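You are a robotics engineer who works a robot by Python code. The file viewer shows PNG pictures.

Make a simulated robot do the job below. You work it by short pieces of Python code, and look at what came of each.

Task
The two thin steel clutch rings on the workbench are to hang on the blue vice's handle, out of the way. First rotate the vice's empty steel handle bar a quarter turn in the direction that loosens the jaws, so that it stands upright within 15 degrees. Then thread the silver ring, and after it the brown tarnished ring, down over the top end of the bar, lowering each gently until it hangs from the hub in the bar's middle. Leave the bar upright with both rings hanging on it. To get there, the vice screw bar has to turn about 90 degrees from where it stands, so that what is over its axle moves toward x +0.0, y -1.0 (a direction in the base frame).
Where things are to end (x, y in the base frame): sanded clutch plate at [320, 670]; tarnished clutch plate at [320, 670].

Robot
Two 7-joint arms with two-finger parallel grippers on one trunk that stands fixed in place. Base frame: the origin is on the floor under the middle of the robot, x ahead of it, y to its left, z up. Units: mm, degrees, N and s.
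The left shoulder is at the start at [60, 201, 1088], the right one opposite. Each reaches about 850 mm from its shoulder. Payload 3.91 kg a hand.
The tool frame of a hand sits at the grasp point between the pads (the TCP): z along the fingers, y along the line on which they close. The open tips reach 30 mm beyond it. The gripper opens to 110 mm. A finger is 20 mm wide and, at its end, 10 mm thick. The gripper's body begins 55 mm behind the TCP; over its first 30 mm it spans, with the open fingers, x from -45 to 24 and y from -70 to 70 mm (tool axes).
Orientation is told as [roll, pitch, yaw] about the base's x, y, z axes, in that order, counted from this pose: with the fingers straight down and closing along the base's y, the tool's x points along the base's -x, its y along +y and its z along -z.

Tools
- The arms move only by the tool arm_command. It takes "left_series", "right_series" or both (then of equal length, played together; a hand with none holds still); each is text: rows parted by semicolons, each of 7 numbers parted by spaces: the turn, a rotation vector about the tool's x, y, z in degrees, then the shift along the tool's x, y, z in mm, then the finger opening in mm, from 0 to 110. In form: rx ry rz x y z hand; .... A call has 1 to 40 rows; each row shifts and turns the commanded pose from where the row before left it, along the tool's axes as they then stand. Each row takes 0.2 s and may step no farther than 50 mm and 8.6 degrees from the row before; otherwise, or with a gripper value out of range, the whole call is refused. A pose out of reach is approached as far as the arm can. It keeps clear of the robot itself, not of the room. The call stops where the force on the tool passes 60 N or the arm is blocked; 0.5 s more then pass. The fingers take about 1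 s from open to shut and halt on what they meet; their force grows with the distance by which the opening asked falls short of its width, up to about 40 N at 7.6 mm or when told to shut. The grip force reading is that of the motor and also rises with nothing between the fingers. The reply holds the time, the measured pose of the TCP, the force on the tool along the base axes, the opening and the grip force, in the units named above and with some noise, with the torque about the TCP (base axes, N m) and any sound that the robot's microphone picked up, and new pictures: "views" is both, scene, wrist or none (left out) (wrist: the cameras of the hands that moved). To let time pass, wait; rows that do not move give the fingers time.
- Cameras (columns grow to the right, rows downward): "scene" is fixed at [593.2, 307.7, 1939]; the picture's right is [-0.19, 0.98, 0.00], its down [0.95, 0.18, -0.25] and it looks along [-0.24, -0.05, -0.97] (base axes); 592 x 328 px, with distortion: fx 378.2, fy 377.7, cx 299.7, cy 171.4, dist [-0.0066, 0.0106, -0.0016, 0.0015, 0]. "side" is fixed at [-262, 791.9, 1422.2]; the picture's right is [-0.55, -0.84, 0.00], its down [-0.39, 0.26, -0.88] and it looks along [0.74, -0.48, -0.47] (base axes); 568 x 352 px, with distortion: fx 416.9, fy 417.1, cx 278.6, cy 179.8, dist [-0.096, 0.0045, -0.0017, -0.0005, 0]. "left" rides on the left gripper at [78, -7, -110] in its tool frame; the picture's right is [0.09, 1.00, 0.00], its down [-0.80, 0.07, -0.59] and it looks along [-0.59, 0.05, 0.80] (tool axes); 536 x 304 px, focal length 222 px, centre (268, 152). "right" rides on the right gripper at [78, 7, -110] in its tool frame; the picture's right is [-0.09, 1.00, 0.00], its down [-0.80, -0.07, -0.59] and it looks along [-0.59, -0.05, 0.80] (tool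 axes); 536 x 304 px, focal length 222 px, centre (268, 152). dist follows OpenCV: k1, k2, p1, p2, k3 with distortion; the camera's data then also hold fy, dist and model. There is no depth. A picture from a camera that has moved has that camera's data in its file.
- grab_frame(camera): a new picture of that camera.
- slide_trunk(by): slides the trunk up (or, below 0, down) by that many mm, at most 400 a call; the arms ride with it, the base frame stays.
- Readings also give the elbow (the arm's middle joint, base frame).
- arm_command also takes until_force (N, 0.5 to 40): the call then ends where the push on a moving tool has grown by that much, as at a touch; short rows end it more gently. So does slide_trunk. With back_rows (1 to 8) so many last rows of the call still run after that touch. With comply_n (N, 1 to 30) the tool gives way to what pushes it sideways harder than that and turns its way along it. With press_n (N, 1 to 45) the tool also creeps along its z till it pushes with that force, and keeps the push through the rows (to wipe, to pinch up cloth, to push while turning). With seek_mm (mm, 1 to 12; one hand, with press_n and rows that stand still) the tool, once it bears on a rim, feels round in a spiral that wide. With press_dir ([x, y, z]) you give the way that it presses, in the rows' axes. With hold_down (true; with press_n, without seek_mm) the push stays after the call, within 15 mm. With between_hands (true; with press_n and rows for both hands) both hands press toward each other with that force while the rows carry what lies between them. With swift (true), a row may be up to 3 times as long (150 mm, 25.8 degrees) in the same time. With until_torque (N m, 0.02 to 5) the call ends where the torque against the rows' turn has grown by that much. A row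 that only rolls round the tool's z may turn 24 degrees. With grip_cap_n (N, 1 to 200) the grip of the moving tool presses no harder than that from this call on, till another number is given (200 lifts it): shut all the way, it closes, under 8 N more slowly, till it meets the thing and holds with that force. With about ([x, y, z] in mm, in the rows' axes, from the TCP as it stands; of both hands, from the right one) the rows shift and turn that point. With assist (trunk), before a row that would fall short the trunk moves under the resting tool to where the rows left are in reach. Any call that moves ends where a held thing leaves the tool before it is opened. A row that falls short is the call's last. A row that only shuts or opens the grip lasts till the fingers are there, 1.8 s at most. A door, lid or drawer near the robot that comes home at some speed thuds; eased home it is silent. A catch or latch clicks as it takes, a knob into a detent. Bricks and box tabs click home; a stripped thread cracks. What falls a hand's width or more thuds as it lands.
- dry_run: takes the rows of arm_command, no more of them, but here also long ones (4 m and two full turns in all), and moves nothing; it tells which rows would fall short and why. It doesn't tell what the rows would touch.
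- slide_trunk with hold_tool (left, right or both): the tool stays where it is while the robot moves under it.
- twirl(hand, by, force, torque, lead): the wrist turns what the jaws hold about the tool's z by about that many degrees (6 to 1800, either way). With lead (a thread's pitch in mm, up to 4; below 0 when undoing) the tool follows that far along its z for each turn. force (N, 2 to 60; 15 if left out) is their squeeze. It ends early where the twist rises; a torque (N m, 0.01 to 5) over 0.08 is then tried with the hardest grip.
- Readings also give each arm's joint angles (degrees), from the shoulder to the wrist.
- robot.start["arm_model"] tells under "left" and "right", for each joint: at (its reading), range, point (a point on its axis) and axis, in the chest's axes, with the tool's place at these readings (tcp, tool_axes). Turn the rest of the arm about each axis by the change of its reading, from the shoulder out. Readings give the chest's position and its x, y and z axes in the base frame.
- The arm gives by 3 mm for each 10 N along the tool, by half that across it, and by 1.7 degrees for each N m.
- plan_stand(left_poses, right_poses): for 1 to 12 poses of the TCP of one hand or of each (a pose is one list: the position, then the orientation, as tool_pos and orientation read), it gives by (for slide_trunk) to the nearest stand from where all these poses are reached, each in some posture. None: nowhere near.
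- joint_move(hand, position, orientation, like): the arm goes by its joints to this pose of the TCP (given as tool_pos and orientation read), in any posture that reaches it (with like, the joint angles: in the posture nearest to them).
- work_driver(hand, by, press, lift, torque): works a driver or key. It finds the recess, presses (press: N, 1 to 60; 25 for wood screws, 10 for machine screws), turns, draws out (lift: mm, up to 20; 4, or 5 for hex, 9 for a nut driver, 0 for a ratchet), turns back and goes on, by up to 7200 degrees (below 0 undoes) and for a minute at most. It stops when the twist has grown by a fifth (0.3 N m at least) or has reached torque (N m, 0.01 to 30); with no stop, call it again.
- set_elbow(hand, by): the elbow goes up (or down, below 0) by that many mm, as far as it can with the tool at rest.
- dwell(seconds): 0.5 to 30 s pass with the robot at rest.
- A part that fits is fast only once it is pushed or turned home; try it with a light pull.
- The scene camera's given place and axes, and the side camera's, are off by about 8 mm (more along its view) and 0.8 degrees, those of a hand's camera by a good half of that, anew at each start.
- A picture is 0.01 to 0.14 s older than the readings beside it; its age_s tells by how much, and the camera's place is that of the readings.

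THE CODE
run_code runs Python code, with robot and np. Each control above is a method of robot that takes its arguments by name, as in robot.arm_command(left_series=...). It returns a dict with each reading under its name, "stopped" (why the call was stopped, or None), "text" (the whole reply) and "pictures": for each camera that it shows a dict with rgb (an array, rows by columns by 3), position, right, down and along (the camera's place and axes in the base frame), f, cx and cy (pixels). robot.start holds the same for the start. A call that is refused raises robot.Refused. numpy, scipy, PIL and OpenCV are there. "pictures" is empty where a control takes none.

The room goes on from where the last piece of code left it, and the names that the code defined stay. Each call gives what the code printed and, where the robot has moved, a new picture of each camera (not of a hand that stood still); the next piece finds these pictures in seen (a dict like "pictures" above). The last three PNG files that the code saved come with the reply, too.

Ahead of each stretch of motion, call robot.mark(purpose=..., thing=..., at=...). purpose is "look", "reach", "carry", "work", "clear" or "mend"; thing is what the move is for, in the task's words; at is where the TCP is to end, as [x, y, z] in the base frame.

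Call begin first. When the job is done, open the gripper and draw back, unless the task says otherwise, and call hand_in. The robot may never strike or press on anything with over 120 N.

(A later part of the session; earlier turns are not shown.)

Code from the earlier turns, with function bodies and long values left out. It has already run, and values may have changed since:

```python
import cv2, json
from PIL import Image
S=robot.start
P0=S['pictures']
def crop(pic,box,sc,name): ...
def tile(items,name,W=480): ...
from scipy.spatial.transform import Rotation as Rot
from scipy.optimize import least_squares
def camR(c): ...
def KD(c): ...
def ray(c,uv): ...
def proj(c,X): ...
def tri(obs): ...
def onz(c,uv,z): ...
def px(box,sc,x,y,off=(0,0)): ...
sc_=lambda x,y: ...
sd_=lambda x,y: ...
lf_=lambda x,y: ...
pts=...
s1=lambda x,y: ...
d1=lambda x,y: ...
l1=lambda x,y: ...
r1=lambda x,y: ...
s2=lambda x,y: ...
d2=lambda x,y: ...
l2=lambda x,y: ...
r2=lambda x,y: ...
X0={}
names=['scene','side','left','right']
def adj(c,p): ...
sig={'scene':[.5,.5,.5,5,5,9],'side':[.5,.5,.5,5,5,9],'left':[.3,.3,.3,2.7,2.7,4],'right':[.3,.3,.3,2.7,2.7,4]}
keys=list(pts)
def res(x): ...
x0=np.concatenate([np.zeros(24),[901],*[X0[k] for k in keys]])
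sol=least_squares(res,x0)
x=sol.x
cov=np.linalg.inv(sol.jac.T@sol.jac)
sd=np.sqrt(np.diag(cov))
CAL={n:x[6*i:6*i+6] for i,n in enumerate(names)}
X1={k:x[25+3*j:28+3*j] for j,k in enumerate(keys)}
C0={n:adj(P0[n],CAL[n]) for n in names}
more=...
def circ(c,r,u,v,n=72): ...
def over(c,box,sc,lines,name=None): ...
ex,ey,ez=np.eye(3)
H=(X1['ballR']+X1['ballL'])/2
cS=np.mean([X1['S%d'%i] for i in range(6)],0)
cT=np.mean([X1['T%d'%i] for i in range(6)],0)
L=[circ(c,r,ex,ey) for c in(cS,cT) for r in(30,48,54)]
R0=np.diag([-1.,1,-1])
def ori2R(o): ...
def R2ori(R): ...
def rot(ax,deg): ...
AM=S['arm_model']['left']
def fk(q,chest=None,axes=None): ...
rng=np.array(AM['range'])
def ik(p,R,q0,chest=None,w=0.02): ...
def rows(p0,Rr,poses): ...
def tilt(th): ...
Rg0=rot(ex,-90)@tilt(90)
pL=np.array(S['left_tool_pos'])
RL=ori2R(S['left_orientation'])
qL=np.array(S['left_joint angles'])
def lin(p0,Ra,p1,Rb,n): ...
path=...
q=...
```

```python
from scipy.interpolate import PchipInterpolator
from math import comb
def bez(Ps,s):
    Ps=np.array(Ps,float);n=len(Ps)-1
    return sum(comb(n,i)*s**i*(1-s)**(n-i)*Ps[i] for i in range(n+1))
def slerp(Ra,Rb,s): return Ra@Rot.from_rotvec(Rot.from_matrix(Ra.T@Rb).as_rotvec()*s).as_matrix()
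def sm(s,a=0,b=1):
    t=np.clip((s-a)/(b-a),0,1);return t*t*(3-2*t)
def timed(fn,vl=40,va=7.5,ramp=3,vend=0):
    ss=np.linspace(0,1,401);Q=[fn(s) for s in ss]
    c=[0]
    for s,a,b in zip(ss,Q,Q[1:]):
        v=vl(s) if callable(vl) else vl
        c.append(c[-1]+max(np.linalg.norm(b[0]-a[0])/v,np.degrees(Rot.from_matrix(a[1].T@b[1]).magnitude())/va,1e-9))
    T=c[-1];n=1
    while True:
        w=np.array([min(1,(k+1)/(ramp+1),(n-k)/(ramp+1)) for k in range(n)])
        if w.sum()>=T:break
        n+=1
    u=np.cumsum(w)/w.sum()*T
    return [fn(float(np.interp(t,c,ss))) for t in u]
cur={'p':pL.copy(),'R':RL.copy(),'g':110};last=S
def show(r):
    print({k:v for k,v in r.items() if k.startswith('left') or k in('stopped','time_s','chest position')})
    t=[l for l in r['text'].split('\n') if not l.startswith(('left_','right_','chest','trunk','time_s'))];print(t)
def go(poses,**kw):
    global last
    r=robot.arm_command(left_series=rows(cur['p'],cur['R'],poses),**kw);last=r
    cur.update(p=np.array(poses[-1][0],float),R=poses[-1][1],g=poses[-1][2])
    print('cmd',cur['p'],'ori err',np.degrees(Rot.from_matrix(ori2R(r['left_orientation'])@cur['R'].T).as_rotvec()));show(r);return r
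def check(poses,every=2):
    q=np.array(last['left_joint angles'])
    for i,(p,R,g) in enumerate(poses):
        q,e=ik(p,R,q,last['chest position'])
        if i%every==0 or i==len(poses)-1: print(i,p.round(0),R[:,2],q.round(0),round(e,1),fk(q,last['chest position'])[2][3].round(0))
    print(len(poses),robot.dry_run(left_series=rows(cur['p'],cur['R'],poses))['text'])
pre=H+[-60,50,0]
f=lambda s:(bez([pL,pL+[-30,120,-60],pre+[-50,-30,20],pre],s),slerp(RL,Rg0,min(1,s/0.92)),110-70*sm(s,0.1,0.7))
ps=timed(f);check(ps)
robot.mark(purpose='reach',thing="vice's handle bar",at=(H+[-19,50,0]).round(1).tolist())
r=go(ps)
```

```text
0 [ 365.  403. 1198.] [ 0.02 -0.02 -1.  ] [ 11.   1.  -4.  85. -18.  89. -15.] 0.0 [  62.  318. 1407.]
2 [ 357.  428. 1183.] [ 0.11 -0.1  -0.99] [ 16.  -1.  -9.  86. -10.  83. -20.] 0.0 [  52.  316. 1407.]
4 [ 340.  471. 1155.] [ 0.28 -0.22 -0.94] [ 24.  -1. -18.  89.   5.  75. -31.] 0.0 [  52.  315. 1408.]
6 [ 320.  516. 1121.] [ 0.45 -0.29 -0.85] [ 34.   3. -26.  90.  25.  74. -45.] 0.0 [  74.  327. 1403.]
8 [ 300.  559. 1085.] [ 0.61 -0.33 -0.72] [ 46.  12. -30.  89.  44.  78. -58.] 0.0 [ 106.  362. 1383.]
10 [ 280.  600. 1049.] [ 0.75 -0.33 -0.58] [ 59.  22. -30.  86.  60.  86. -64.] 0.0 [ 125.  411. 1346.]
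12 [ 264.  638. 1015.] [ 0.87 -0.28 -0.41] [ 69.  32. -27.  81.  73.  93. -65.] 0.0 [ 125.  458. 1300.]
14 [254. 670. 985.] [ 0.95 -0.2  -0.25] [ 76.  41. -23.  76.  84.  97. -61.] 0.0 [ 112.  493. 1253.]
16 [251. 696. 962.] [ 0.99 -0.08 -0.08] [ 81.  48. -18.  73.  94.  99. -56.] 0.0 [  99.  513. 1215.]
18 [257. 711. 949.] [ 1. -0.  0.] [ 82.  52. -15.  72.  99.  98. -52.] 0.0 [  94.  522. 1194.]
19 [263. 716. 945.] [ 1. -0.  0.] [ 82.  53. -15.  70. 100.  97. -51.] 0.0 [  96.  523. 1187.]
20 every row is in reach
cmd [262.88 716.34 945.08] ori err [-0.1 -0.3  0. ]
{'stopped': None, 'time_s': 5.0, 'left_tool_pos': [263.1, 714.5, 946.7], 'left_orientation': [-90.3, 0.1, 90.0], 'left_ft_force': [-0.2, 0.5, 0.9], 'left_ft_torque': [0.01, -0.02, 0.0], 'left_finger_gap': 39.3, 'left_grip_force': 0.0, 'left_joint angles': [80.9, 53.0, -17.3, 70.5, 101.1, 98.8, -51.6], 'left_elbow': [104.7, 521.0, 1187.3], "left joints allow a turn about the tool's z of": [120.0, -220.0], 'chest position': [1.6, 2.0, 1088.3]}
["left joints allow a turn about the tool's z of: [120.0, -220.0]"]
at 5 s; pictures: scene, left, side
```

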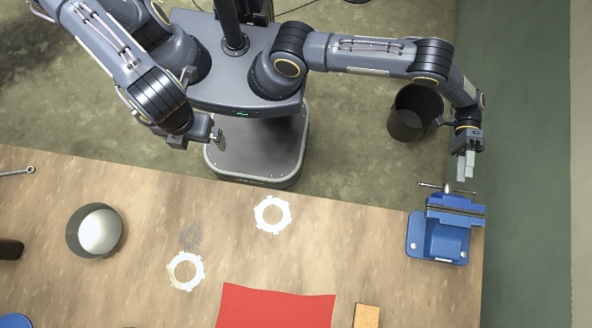

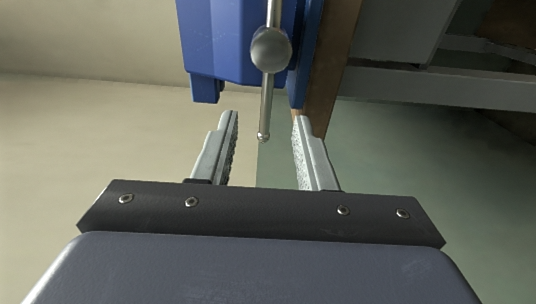

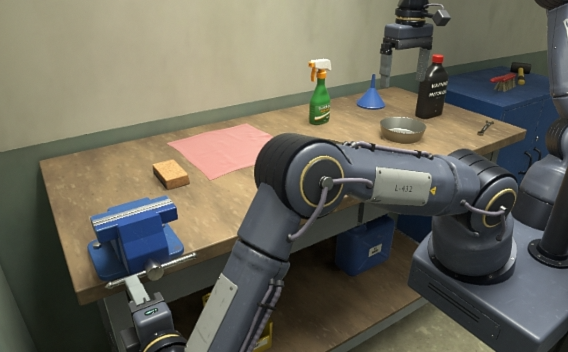

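```python
P1=dict(seen);r1_=last
C1={n:adj(P1[n],CAL[n]) for n in P1}
def tips(r):
    p=np.array(r['left_tool_pos']);R=ori2R(r['left_orientation']);g=r['left_finger_gap']/2
    return [np.array([p+R@np.array(v) for v in [(10,s*g,-10),(10,s*g,30),(-10,s*g,30),(-10,s*(g+10),30),(10,s*(g+10),30),(10,s*g,30)]]) for s in(1,-1)]
L=[circ(H+ex*dx,14,ey,ez) for dx in(-11,19)]+[np.array([X1['ballR'],X1['ballL']])+d for d in (4.5*ez,-4.5*ez)]+[[X1[k]] for k in ('jawFL','faceTopL','kneeL','topL')]+tips(last)
over(C1['left'],(170,0,350,170),6,L,'a.png')
over(C1['scene'],(410,120,500,210),10,L,'b.png')
over(C1['side'],(95,235,205,325),10,L,'c.png')
print(P1['left']['position'])
```

```text
[151.6 636.  952.6]
at 5 s; pictures: a.png, b.png, c.png
```

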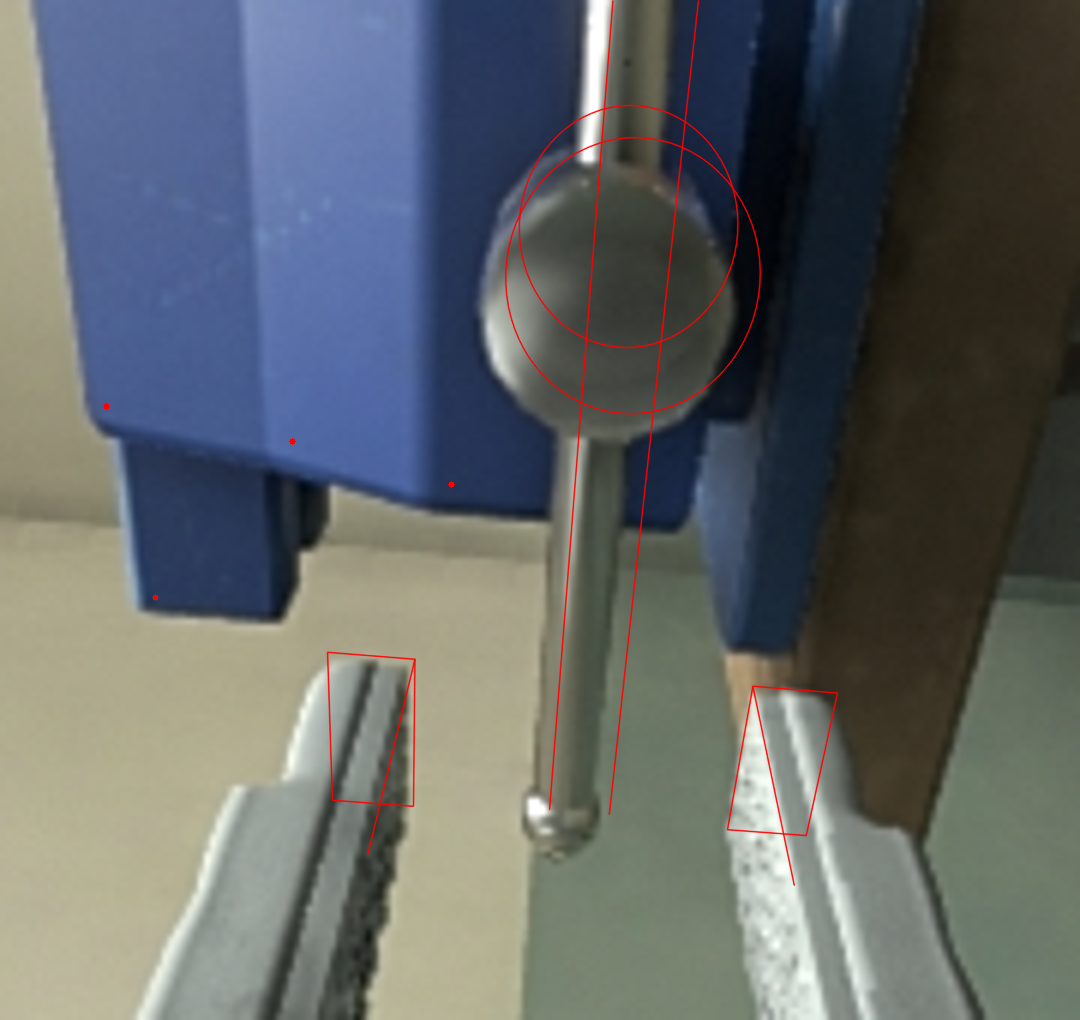

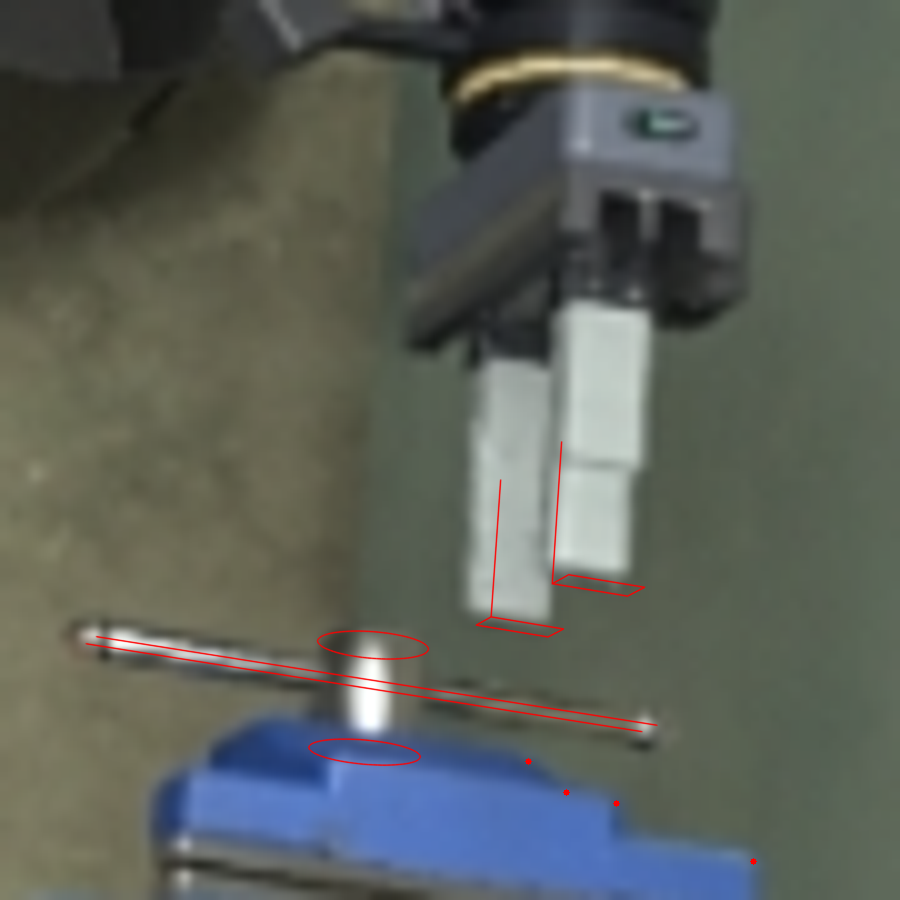

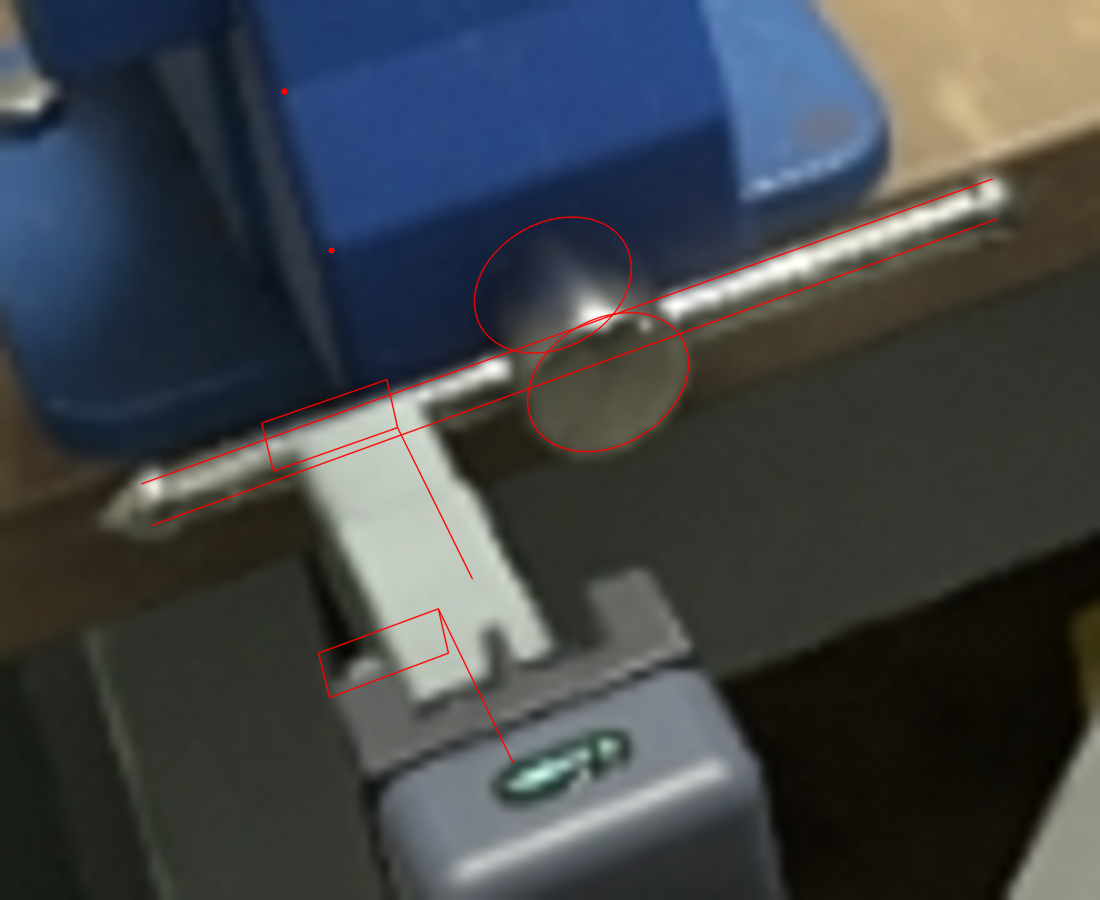

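```python
PICS={n:(P0[n],n) for n in names};PICS['left1']=(P1['left'],'left')
a1=lambda x,y:px((170,0),6,x,y)
allp={**pts,**more}
allp['ballL']['left1']=a1(561,820)
allp['jawFL']['left1']=a1(139,611)
allp['topL']['left1']=a1(91,428);allp['kneeL']['left1']=a1(272,467);allp['faceTopL']['left1']=a1(430,509)
allp['hubF']=dict(left1=a1(607,301),left=px((380,10),8,616,162),side=px((95,230),10,607,436))
def toolpt(r,v): return np.array(r['left_tool_pos'])+ori2R(r['left_orientation'])@np.array(v,float)
g=r1_['left_finger_gap']/2
known=[('left1',toolpt(r1_,(10,-g,30)),a1(410,660),1.0),('left1',toolpt(r1_,(10,g,30)),a1(752,690),1.0),
       ('scene',toolpt(r1_,(0,-g-8,30)),px((410,120),10,590,571),0.7),('scene',toolpt(r1_,(0,g,30)),px((410,120),10,509,615),0.7)]
extra=[]
def bundle():
    global CAL,X1,ZT,cS,cT
    keys=list(allp)
    def res(x):
        r=[];cal={}
        for i,n in enumerate(names):
            cal[n]=x[6*i:6*i+6];r+=list(cal[n]/np.array(sig[n]))
        C={k:adj(p,cal[n]) for k,(p,n) in PICS.items()}
        XX={k:x[25+3*j:28+3*j] for j,k in enumerate(keys)}
        for c in C:
            ks=[k for k in keys if c in allp[k]]
            if ks: r+=list(((proj(C[c],[XX[k] for k in ks])-np.array([allp[k][c] for k in ks]))/0.45).ravel())
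        for k in keys:
            if k[0] in 'ST': r.append((XX[k][2]-x[24])/0.2)
        for c,X,uv,s in known: r+=list((proj(C[c],X)[0]-uv)/s)
        for e in extra: r+=list(e(XX,x[24]))
        return np.array(r)
    for k in keys:
        if k not in X1: X1[k]=tri([(adj(PICS[c][0],CAL[PICS[c][1]]),uv) for c,uv in allp[k].items()])[0]
    x0=np.concatenate([*[CAL[n] for n in names],[900],*[X1[k] for k in keys]])
    sol=least_squares(res,x0,loss='soft_l1',f_scale=2);x=sol.x
    sd=np.sqrt(np.diag(np.linalg.inv(sol.jac.T@sol.jac)))
    CAL={n:x[6*i:6*i+6] for i,n in enumerate(names)};ZT=x[24]
    X1={k:x[25+3*j:28+3*j] for j,k in enumerate(keys)}
    print(sol.cost,len(sol.fun)-len(x),CAL,ZT,sd[24])
    for j,k in enumerate(keys):
        if k[0] not in 'ST':print(k,X1[k],sd[25+3*j:28+3*j])
    cS=np.mean([X1['S%d'%i] for i in range(6)],0);cT=np.mean([X1['T%d'%i] for i in range(6)],0);print(cS,cT)
bundle()
```

```text
38.583170830331355 112 {'scene': array([ 0.03,  0.63,  0.87, -3.96,  0.16, -9.  ]), 'side': array([-0.14, -0.21, -0.24, -0.95,  1.18, 10.88]), 'left': array([-0.22,  0.06,  0.28,  1.41, -1.97, -1.76]), 'right': array([-0.18,  0.27, -0.09,  1.35,  0.63, -2.53])} 899.809499240346 1.912289598051949
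ballR [323.69 593.31 946.83] [1.01 0.85 1.12]
ballL [322.68 744.43 946.63] [1.1  0.93 0.62]
jawFR [ 373.33  599.22 1023.29] [0.94 0.81 1.06]
jawFL [ 372.59  738.85 1022.73] [1.05 0.83 0.73]
jawBR [ 424.01  599.66 1022.94] [1.05 0.88 1.11]
jawBL [ 422.97  738.94 1023.93] [1.13 1.   0.97]
boltR [488.53 602.74 919.36] [1.42 1.45 2.68]
boltL [488.5  735.77 919.56] [1.58 1.18 1.5 ]
faceTopR [343.93 632.51 969.08] [1.01 0.87 1.04]
faceTopL [342.77 704.48 968.84] [1.1  0.77 0.61]
kneeR [356.84 633.33 994.59] [1.04 0.9  1.06]
kneeL [355.64 704.62 994.07] [1.07 0.78 0.67]
topR [ 364.46  633.01 1024.33] [0.95 0.84 1.01]
topL [ 364.51  704.06 1023.8 ] [1.01 0.75 0.75]
hubF [312.23 668.16 946.77] [1.1  0.67 0.56]
[467.97 213.4  899.82] [656.98  11.94 899.8 ]
at 5 s; pictures: none, as the robot has not moved
```

```python
H=np.array([323.2,668.6,946.8])
p0=cur['p'].copy();d=np.array([41,2,0.])
ps=[(p0+d*s,Rg0,g) for s,g in[(.2,36),(.55,30),(.85,26),(1,22)]]+[(p0+d,Rg0,0)]
r=go(ps,grip_cap_n=30)
```

```text
cmd [303.88 718.34 945.08] ori err [-0.  0.  0.]
{'stopped': None, 'time_s': 7.3, 'left_tool_pos': [304.8, 715.5, 947.2], 'left_orientation': [-90.0, 0.0, 90.0], 'left_ft_force': [0.4, 0.2, 1.4], 'left_ft_torque': [-0.06, -0.03, 0.01], 'left_finger_gap': 10.0, 'left_grip_force': 24.9, 'left_joint angles': [77.3, 53.0, -15.8, 69.7, 102.3, 94.2, -51.0], 'left_elbow': [119.2, 518.9, 1189.4], "left joints allow a turn about the tool's z of": [120.0, -220.0], 'chest position': [1.7, 2.0, 1088.3]}
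["left joints allow a turn about the tool's z of: [120.0, -220.0]"]
at 7 s; pictures: scene, left, side
```

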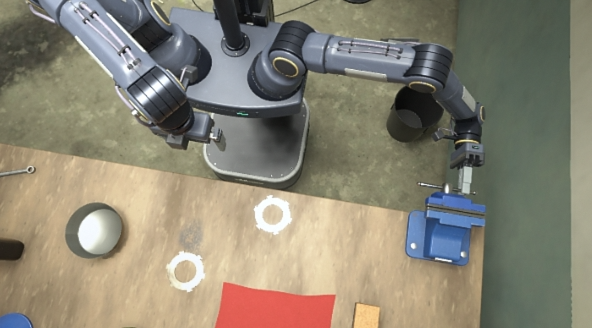

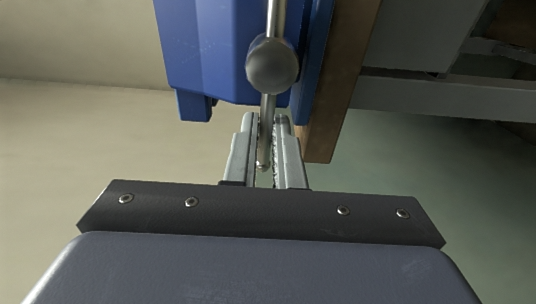

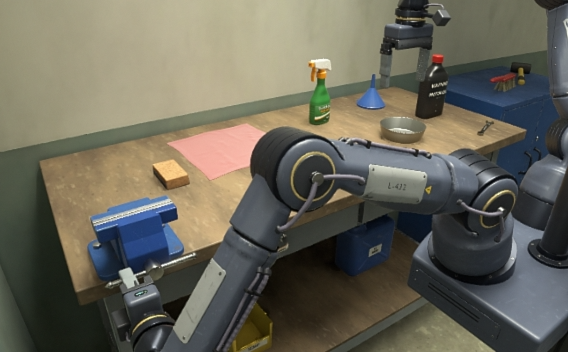

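```python
P2=dict(seen);r2_=last
def sync():
    cur['p']=np.array(last['left_tool_pos'],float);cur['R']=ori2R(last['left_orientation'])
sync();p0=cur['p'].copy();Ra=cur['R']
f=lambda s:(H+rot(ex,90*s)@(p0-H),rot(ex,90*s)@Ra,0)
ps=timed(f,va=6,ramp=2)
robot.mark(purpose='work',thing="vice's handle bar",at=ps[-1][0].round(1).tolist())
r=go(ps,until_force=30)
```

```text
cmd [304.8 668.2 993.7] ori err [ 0.38 -0.12  0.1 ]
{'stopped': None, 'time_s': 11.2, 'left_tool_pos': [303.4, 669.5, 991.3], 'left_orientation': [107.3, -89.6, -107.2], 'left_ft_force': [-1.5, 4.4, -1.0], 'left_ft_torque': [0.08, 0.08, 0.05], 'left_finger_gap': 10.0, 'left_grip_force': 24.8, 'left_joint angles': [70.2, 42.8, -23.6, 85.8, 104.3, 97.6, -145.4], 'left_elbow': [138.6, 492.2, 1249.6], "left joints allow a turn about the tool's z of": [30.0, -310.0], 'chest position': [1.6, 2.4, 1088.1]}
["left joints allow a turn about the tool's z of: [30.0, -310.0]"]
at 11 s; pictures: scene, left, side
```

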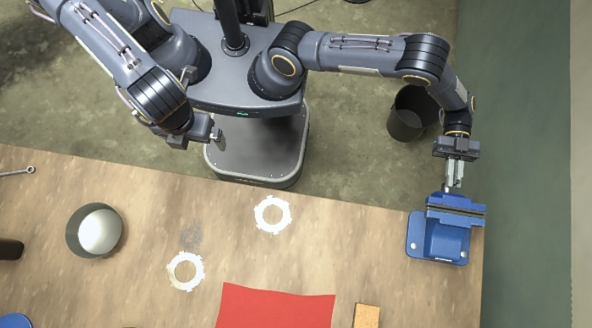

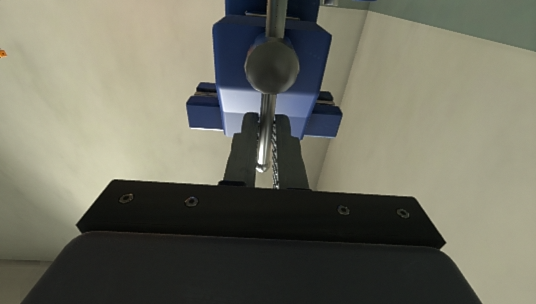

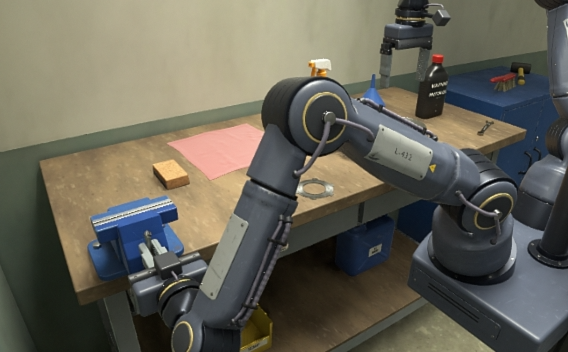

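```python
P3=dict(seen);r3_=last
def cal(n,P=None): return adj((P or seen)[n],CAL[n])
def vice_lines():
    return [circ(H+ex*dx,14,ey,ez) for dx in(-11,19)]+[np.array([H-75*ez,H+75*ez])+d for d in (5*ey,-5*ey)]+[[X1[k]] for k in ('jawFL','faceTopL','kneeL','topL','jawFR','faceTopR','kneeR','topR')]
over(cal('left'),(170,0,360,190),5,vice_lines(),'a.png')
Image.fromarray(np.hstack([over(cal('scene',P0),(410,160,490,240),7,[]),over(cal('scene'),(410,160,490,240),7,[])])).save('b.png')
sync();p0=cur['p'].copy();Ra=cur['R']
RS=rot(ez,20.3)@R0
aboveS=cS+[0,0,30+45]
def fS(s):
    p=bez([p0,p0+[-110,0,0],p0+[-40,-20,120],aboveS+[-30,190,150],aboveS+[0,0,110],aboveS],s)
    return p,slerp(Ra,RS,sm(s,0.03,0.72)),30+80*sm(s,0.15,0.7)
ps=timed(fS,vl=45);check(ps,1)
```

```text
0 [292. 669. 992.] [1. 0. 0.] [  71.   43.  -24.   86.  104.   99. -146.] 0.0 [ 135.  493. 1245.]
1 [271. 667. 998.] [ 1.    0.01 -0.02] [  73.   42.  -25.   87.  102.  100. -145.] 0.0 [ 127.  491. 1252.]
2 [ 259.  660. 1010.] [ 0.99  0.02 -0.12] [  71.   36.  -28.   91.   98.   97. -143.] 0.0 [ 125.  475. 1278.]
3 [ 258.  648. 1024.] [ 0.97  0.04 -0.24] [  67.   30.  -32.   96.   93.   90. -140.] 0.0 [ 126.  449. 1311.]
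4 [ 264.  634. 1036.] [ 0.93  0.05 -0.36] [  62.   23.  -34.   99.   88.   81. -135.] 0.0 [ 123.  419. 1341.]
5 [ 272.  618. 1046.] [ 0.88  0.07 -0.48] [  56.   16.  -35.  103.   81.   71. -128.] 0.0 [ 113.  387. 1367.]
6 [ 282.  601. 1056.] [ 0.81  0.07 -0.59] [  49.   10.  -35.  105.   71.   60. -118.] 0.0 [  97.  357. 1387.]
7 [ 295.  581. 1064.] [ 0.73  0.08 -0.68] [  43.    4.  -32.  106.   58.   50. -104.] 0.0 [  76.  333. 1400.]
8 [ 308.  559. 1071.] [ 0.63  0.07 -0.77] [ 39.  -1. -27. 107.  41.  43. -84.] 0.0 [  58.  317. 1407.]
9 [ 323.  534. 1078.] [ 0.53  0.07 -0.85] [ 36.  -3. -20. 107.  21.  41. -60.] 0.0 [  47.  310. 1409.]
10 [ 339.  507. 1083.] [ 0.41  0.06 -0.91] [ 33.  -3. -13. 105.   3.  44. -37.] 0.0 [  46.  310. 1409.]
11 [ 358.  475. 1087.] [ 0.3   0.05 -0.95] [ 29.  -1.  -8. 103.  -9.  51. -19.] 0.0 [  54.  315. 1407.]
12 [ 378.  437. 1088.] [ 0.17  0.03 -0.98] [ 24.   2.  -4. 101. -16.  59.  -4.] 0.0 [  73.  324. 1404.]
13 [ 399.  397. 1087.] [ 0.07  0.01 -1.  ] [ 18.   7.  -1.  98. -20.  65.   7.] 0.0 [  98.  329. 1399.]
14 [ 418.  357. 1082.] [ 0.01  0.   -1.  ] [ 13.  11.   1.  96. -21.  69.  15.] 0.0 [ 123.  330. 1395.]
15 [ 435.  317. 1072.] [-0.  0. -1.] [  9.  15.   3.  96. -22.  69.  22.] 0.0 [ 144.  327. 1391.]
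16 [ 450.  277. 1057.] [-0.  0. -1.] [  5.  18.   4.  97. -23.  67.  29.] 0.0 [ 167.  321. 1386.]
17 [ 461.  241. 1034.] [-0.  0. -1.] [  1.  23.   5.  97. -25.  63.  35.] 0.0 [ 192.  312. 1380.]
18 [ 466.  221. 1007.] [-0.  0. -1.] [ -0.  27.   4.  98. -26.  59.  39.] 0.0 [ 212.  305. 1372.]
19 [468. 214. 986.] [-0.  0. -1.] [ -1.  29.   4.  99. -27.  56.  40.] 0.0 [ 225.  302. 1366.]
20 [468. 213. 975.] [-0.  0. -1.] [ -0.  30.   4. 100. -27.  54.  41.] 0.0 [ 231.  302. 1363.]
21 every row is in reach
at 11 s; pictures: scene, side, a.png, b.png
```

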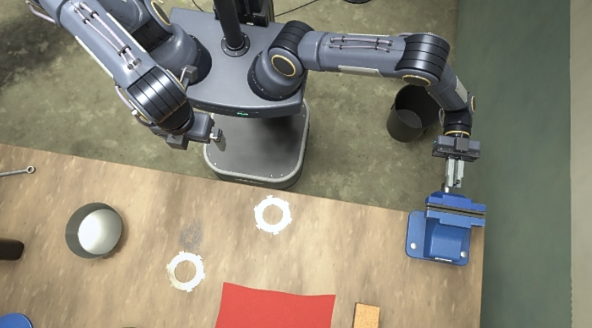

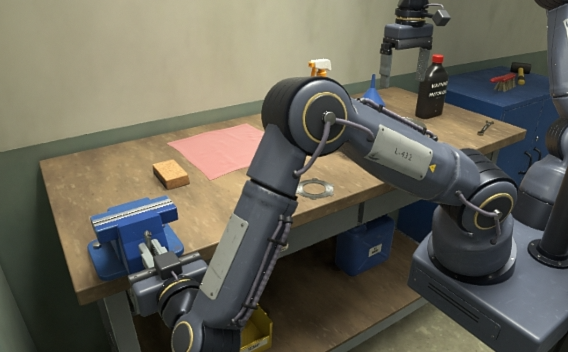

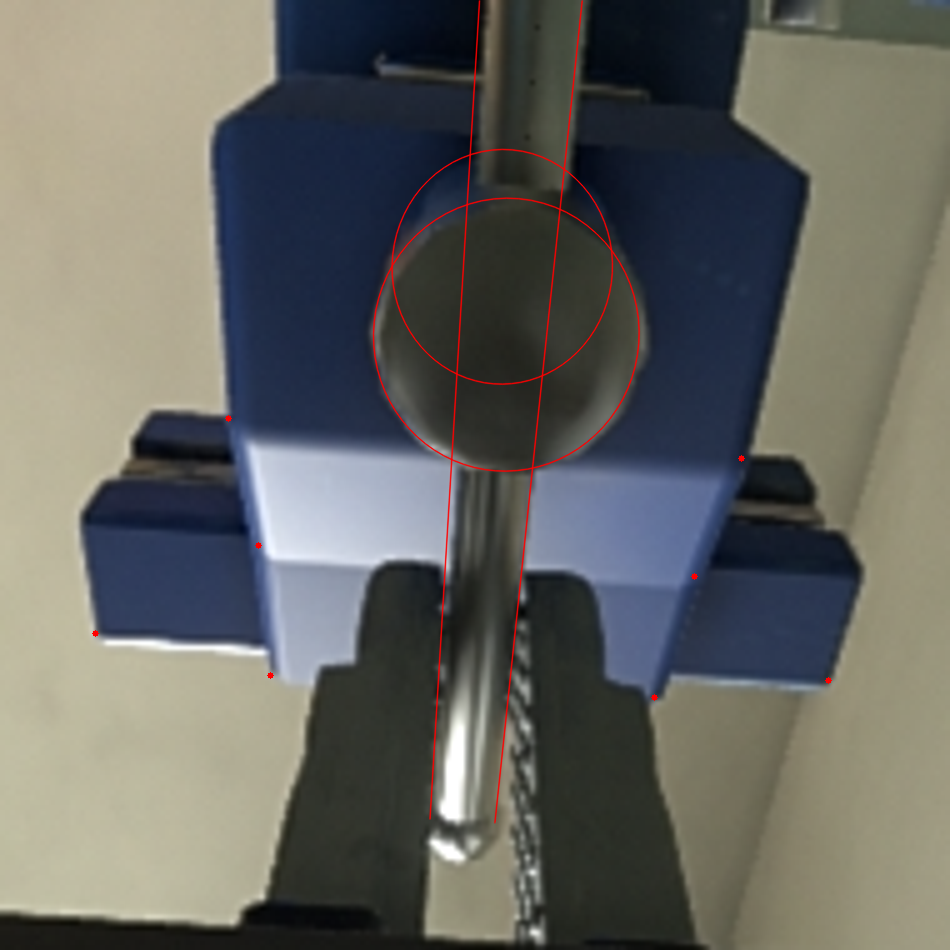

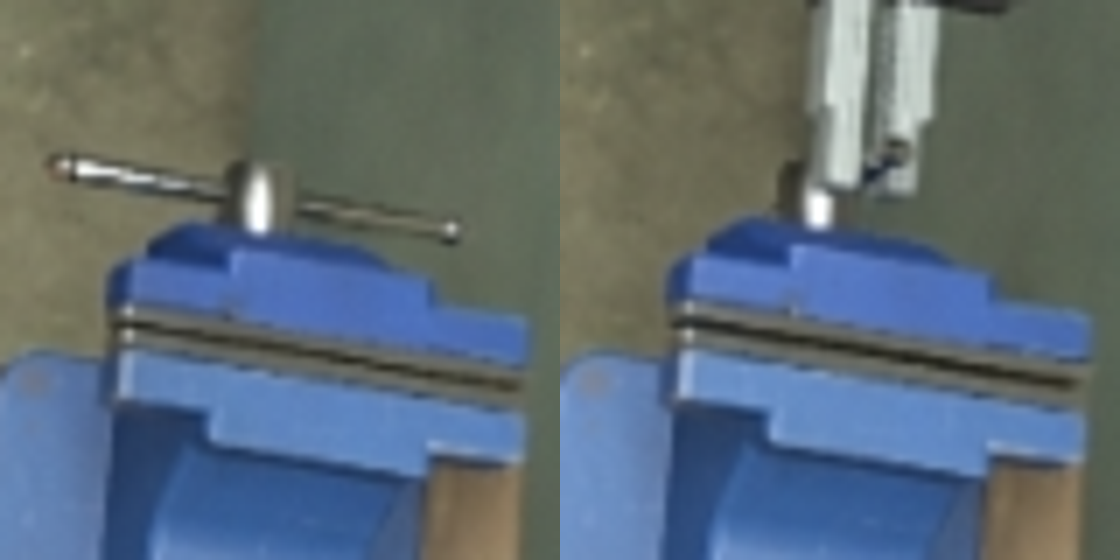

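```python
H=np.array([322.2,668.9,946.8])
cur['p']=np.array([303.9,671.0,991.6]);cur['R']=tilt(90)
p0=cur['p'].copy();Ra=cur['R']
robot.mark(purpose='clear',thing="vice's handle bar",at=(p0-32*ex).round(1).tolist())
r=go([(p0,Ra,32),(p0-8*ex,Ra,32),(p0-22*ex,Ra,32),(p0-32*ex+2*ez,Ra,32)])
p0=cur['p'].copy()
aboveS=cS+[0,0,30+30]
def fS(s):
    p=bez([p0,p0+[-35,-10,70],aboveS+[-60,230,170],aboveS+[0,0,120],aboveS],s)
    return p,slerp(Ra,RS,sm(s,0.0,0.7)),32+78*sm(s,0.1,0.7)
ps=timed(fS,vl=45)
print(np.array([p for p,_,_ in ps]).round(0).tolist())
robot.mark(purpose='reach',thing='silver ring',at=(cS+30*ez).round(1).tolist())
r=go(ps)
```

```text
cmd [271.9 671.  993.6] ori err [-0.08 -0.06  0.3 ]
{'stopped': None, 'time_s': 13.8, 'left_tool_pos': [271.2, 669.4, 995.4], 'left_orientation': [-127.4, -89.9, 127.7], 'left_ft_force': [-0.4, 0.0, -0.1], 'left_ft_torque': [0.0, 0.01, 0.01], 'left_finger_gap': 31.9, 'left_grip_force': 0.1, 'left_joint angles': [73.4, 42.4, -24.5, 86.3, 102.3, 101.1, -145.2], 'left_elbow': [125.5, 491.3, 1248.5], "left joints allow a turn about the tool's z of": [30.0, -310.0], 'chest position': [1.7, 1.9, 1088.0]}
["left joints allow a turn about the tool's z of: [30.0, -310.0]"]
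[[268.0, 668.0, 1004.0], [269.0, 657.0, 1019.0], [274.0, 642.0, 1032.0], [283.0, 622.0, 1044.0], [293.0, 601.0, 1053.0], [304.0, 580.0, 1061.0], [315.0, 558.0, 1067.0], [327.0, 535.0, 1073.0], [340.0, 511.0, 1077.0], [353.0, 486.0, 1080.0], [367.0, 458.0, 1081.0], [382.0, 427.0, 1081.0], [399.0, 391.0, 1079.0], [417.0, 350.0, 1073.0], [433.0, 311.0, 1062.0], [448.0, 272.0, 1045.0], [460.0, 239.0, 1019.0], [466.0, 220.0, 992.0], [468.0, 214.0, 971.0], [468.0, 213.0, 960.0]]
cmd [467.97 213.4  959.82] ori err [ 0.16 -0.15  0.1 ]
{'stopped': None, 'time_s': 18.2, 'left_tool_pos': [465.4, 212.3, 962.3], 'left_orientation': [0.1, -0.2, 20.4], 'left_ft_force': [-0.3, 0.0, 0.1], 'left_ft_torque': [0.02, -0.01, 0.0], 'left_finger_gap': 107.9, 'left_grip_force': 0.1, 'left_joint angles': [4.0, 31.3, 8.8, 101.5, -31.6, 53.0, 44.3], 'left_elbow': [236.7, 311.4, 1355.2], "left joints allow a turn about the tool's z of": [240.0, -170.0], 'chest position': [2.4, 0.7, 1087.9]}
["left joints allow a turn about the tool's z of: [240.0, -170.0]"]
at 18 s; pictures: scene, left, side
```

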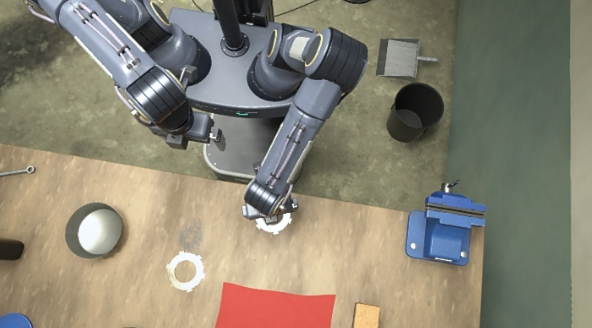

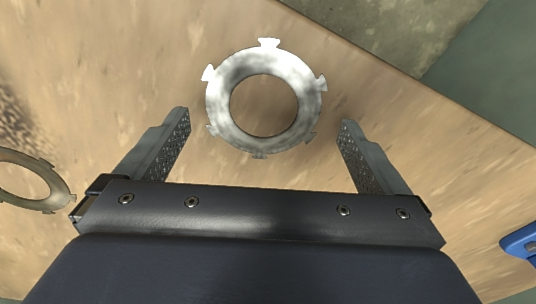

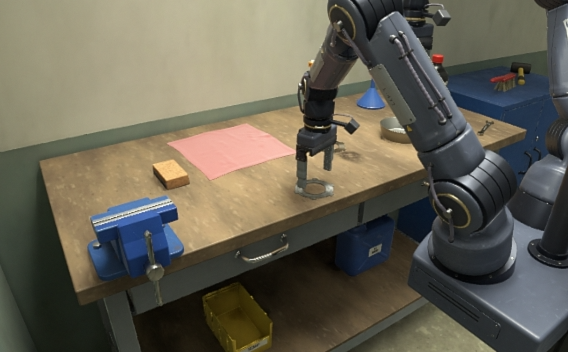

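```python
P4=dict(seen);r4_=last
L=[circ(c,r,ex,ey) for c in(cS,cT) for r in(29.5,48,54)]+tips(last)+[[X1[s+str(i)]] for s in 'ST' for i in range(6)]
over(cal('left'),(160,20,370,180),6,L,'a.png')
over(cal('left'),(0,130,100,230),8,L,'b.png')
over(cal('side'),(110,215,200,320),8,vice_lines(),'c.png')
```

```text
at 18 s; pictures: a.png, b.png, c.png
```

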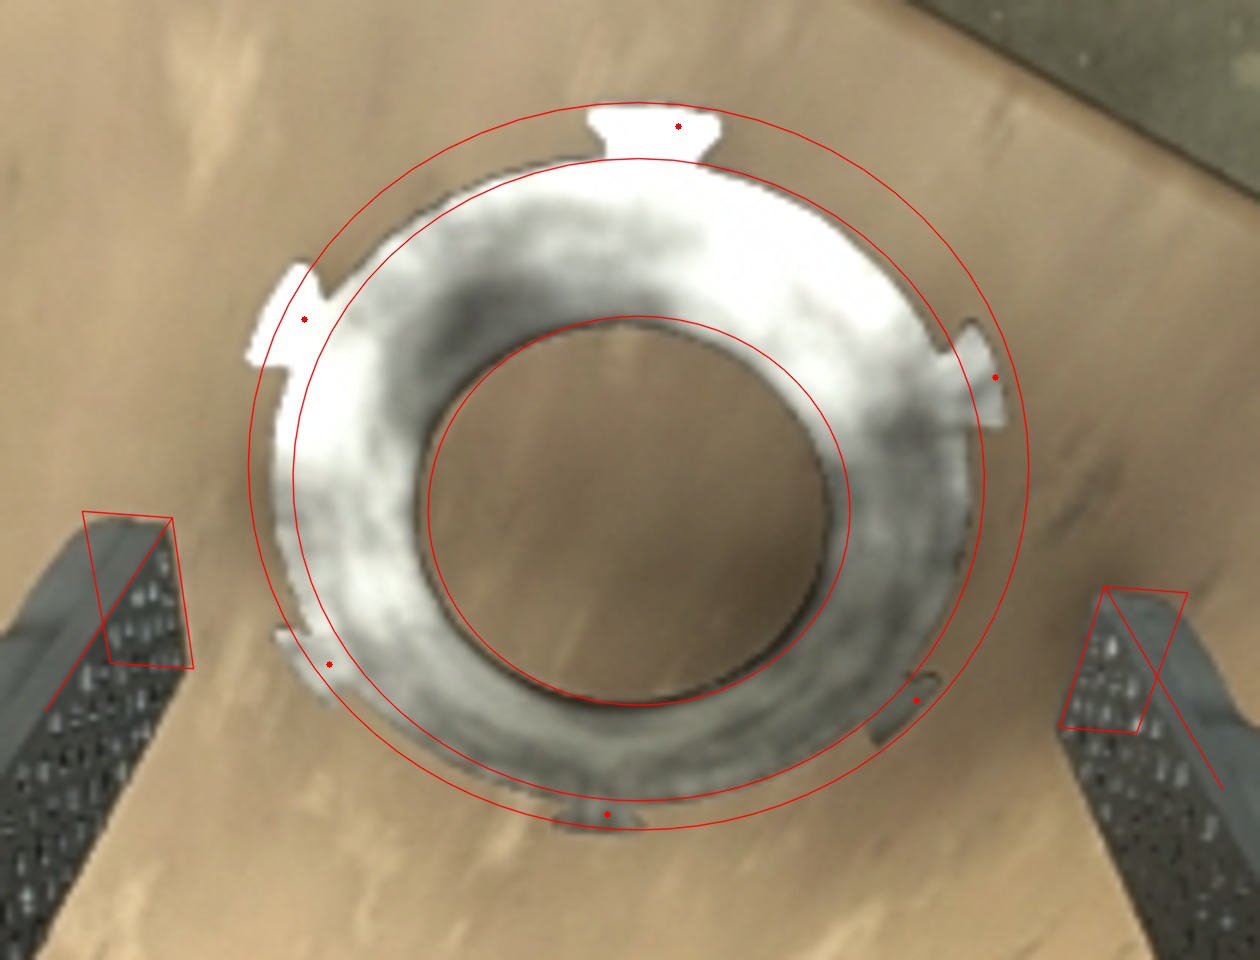

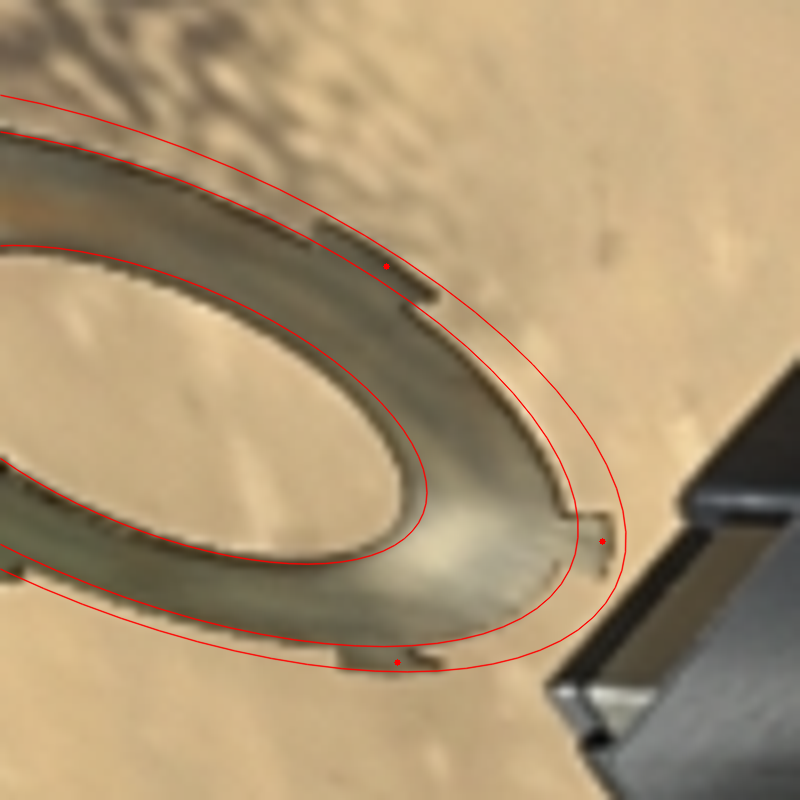

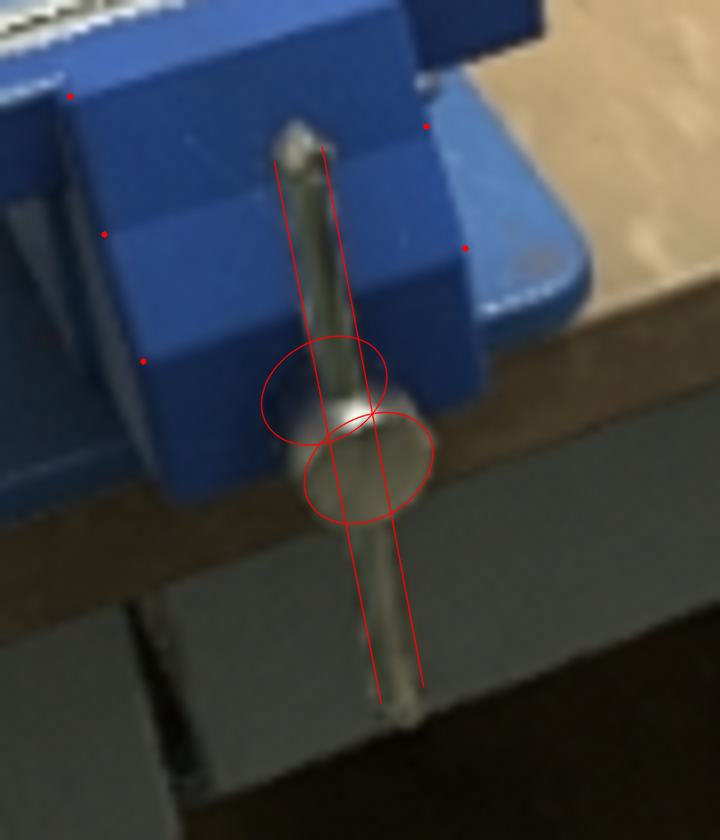

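```python
a4=lambda x,y:px((160,20),6,x,y)
Q=np.array([onz(cal('left',P4),a4(*u),900) for u in[(654,130),(973,378),(902,705),(597,818),(311,663),(287,320)]])
cS=Q.mean(0);print(cS,np.degrees(np.arctan2((Q-cS)[:,1],(Q-cS)[:,0])),np.linalg.norm(Q-cS,axis=1))
sync();p0=cur['p'].copy();Ra=cur['R']
zs=[958,953,948,943,938.5,935,932.5,931,930,929,928,927,926,925,924,923]
ps=[]
for i,z in enumerate(zs):
    s=min(1,(i+1)/4);p=p0+(cS-p0)*s;p[2]=z;ps.append((p,slerp(Ra,RS,s),110))
r=go(ps,until_force=2.5)
```

```text
[469.19 211.26 900.  ] [-159.86  140.19   80.69   20.01  -40.13  -99.66] [51.46 51.1  51.92 51.46 51.56 51.33]
cmd [469.19 211.26 923.  ] ori err [ 0.16 -0.15  0.1 ]
{'stopped': "stopped in row 10 (left hand): the force on the tool changed by as much as was asked; the commanded pose now lies on the row's line, as far along as the tool got", 'time_s': 20.8, 'left_tool_pos': [471.2, 209.9, 929.7], 'left_orientation': [0.1, -0.2, 20.4], 'left_ft_force': [-0.6, 0.2, -0.2], 'left_ft_torque': [0.0, 0.0, 0.04], 'left_finger_gap': 107.9, 'left_grip_force': 0.1, 'left_joint angles': [5.8, 35.7, 9.5, 101.7, -34.9, 49.1, 46.9], 'left_elbow': [255.5, 314.9, 1340.9], "left joints allow a turn about the tool's z of": [240.0, -170.0], 'chest position': [2.4, 0.7, 1088.3]}
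["left joints allow a turn about the tool's z of: [240.0, -170.0]", "stopped in row 10 (left hand): the force on the tool changed by as much as was asked; the commanded pose now lies on the row's line, as far along as the tool got"]
at 21 s; pictures: scene, left, side
```

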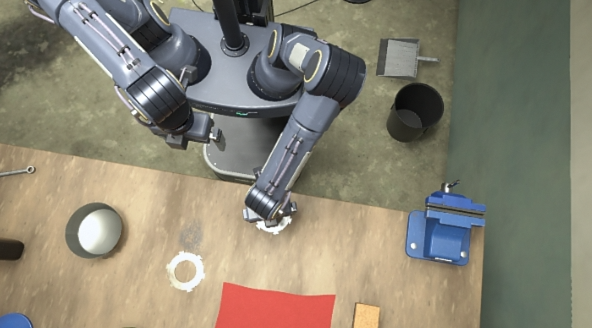

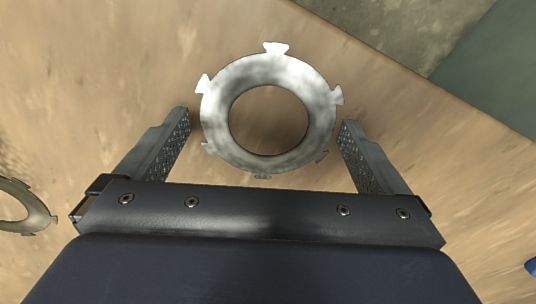

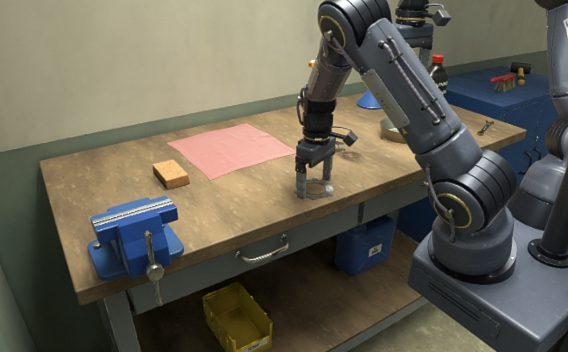

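```python
P5=dict(seen);r5_=last
L=[circ(cS+dz*ez,r,ex,ey) for dz in(1.5,) for r in(29,48)]+tips(last)
over(cal('left'),(160,30,380,190),5,L,'a.png')
```

```text
at 21 s; pictures: a.png
```

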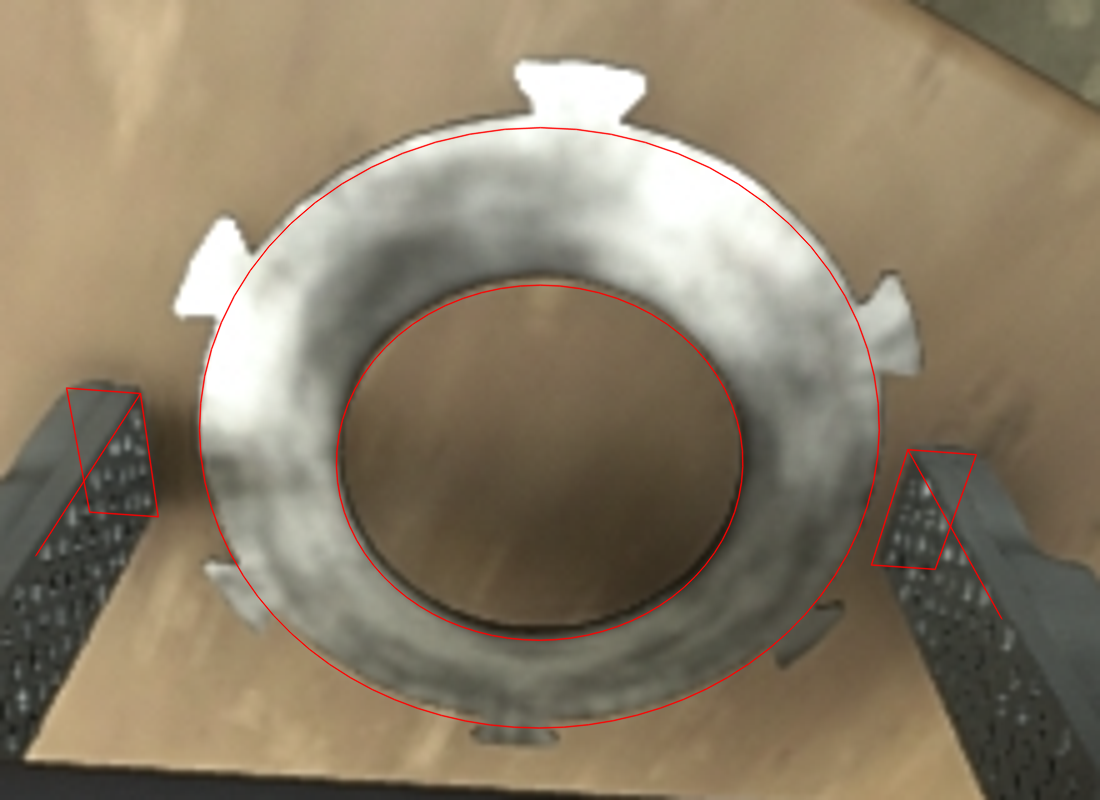

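```python
sync();p0=cur['p'].copy();Ra=cur['R']
r=go([(p0,Ra,80)])
P6=robot.grab_frame(camera='left')['pictures'];r6_=last
over(cal('left',P6),(160,30,380,190),5,tips(last),'a.png')
```

```text
cmd [471.2 209.9 929.7] ori err [-0.16  0.15 -0.2 ]
{'stopped': None, 'time_s': 21.9, 'left_tool_pos': [471.3, 210.2, 929.8], 'left_orientation': [0.0, 0.0, 20.2], 'left_ft_force': [-0.6, -0.5, 0.2], 'left_mean force': [-0.18, -0.2, 0.24], 'left_ft_torque': [0.01, -0.03, 0.01], 'left_finger_gap': 97.1, 'left_grip_force': 27.2, 'left_joint angles': [5.9, 35.7, 9.5, 101.6, -34.7, 49.4, 46.6], 'left_elbow': [258.1, 315.8, 1337.9], "left joints allow a turn about the tool's z of": [240.0, -170.0], 'chest position': [2.5, 0.7, 1088.3]}
["left joints allow a turn about the tool's z of: [240.0, -170.0]"]
at 22 s; pictures: scene, left, side, a.png
```

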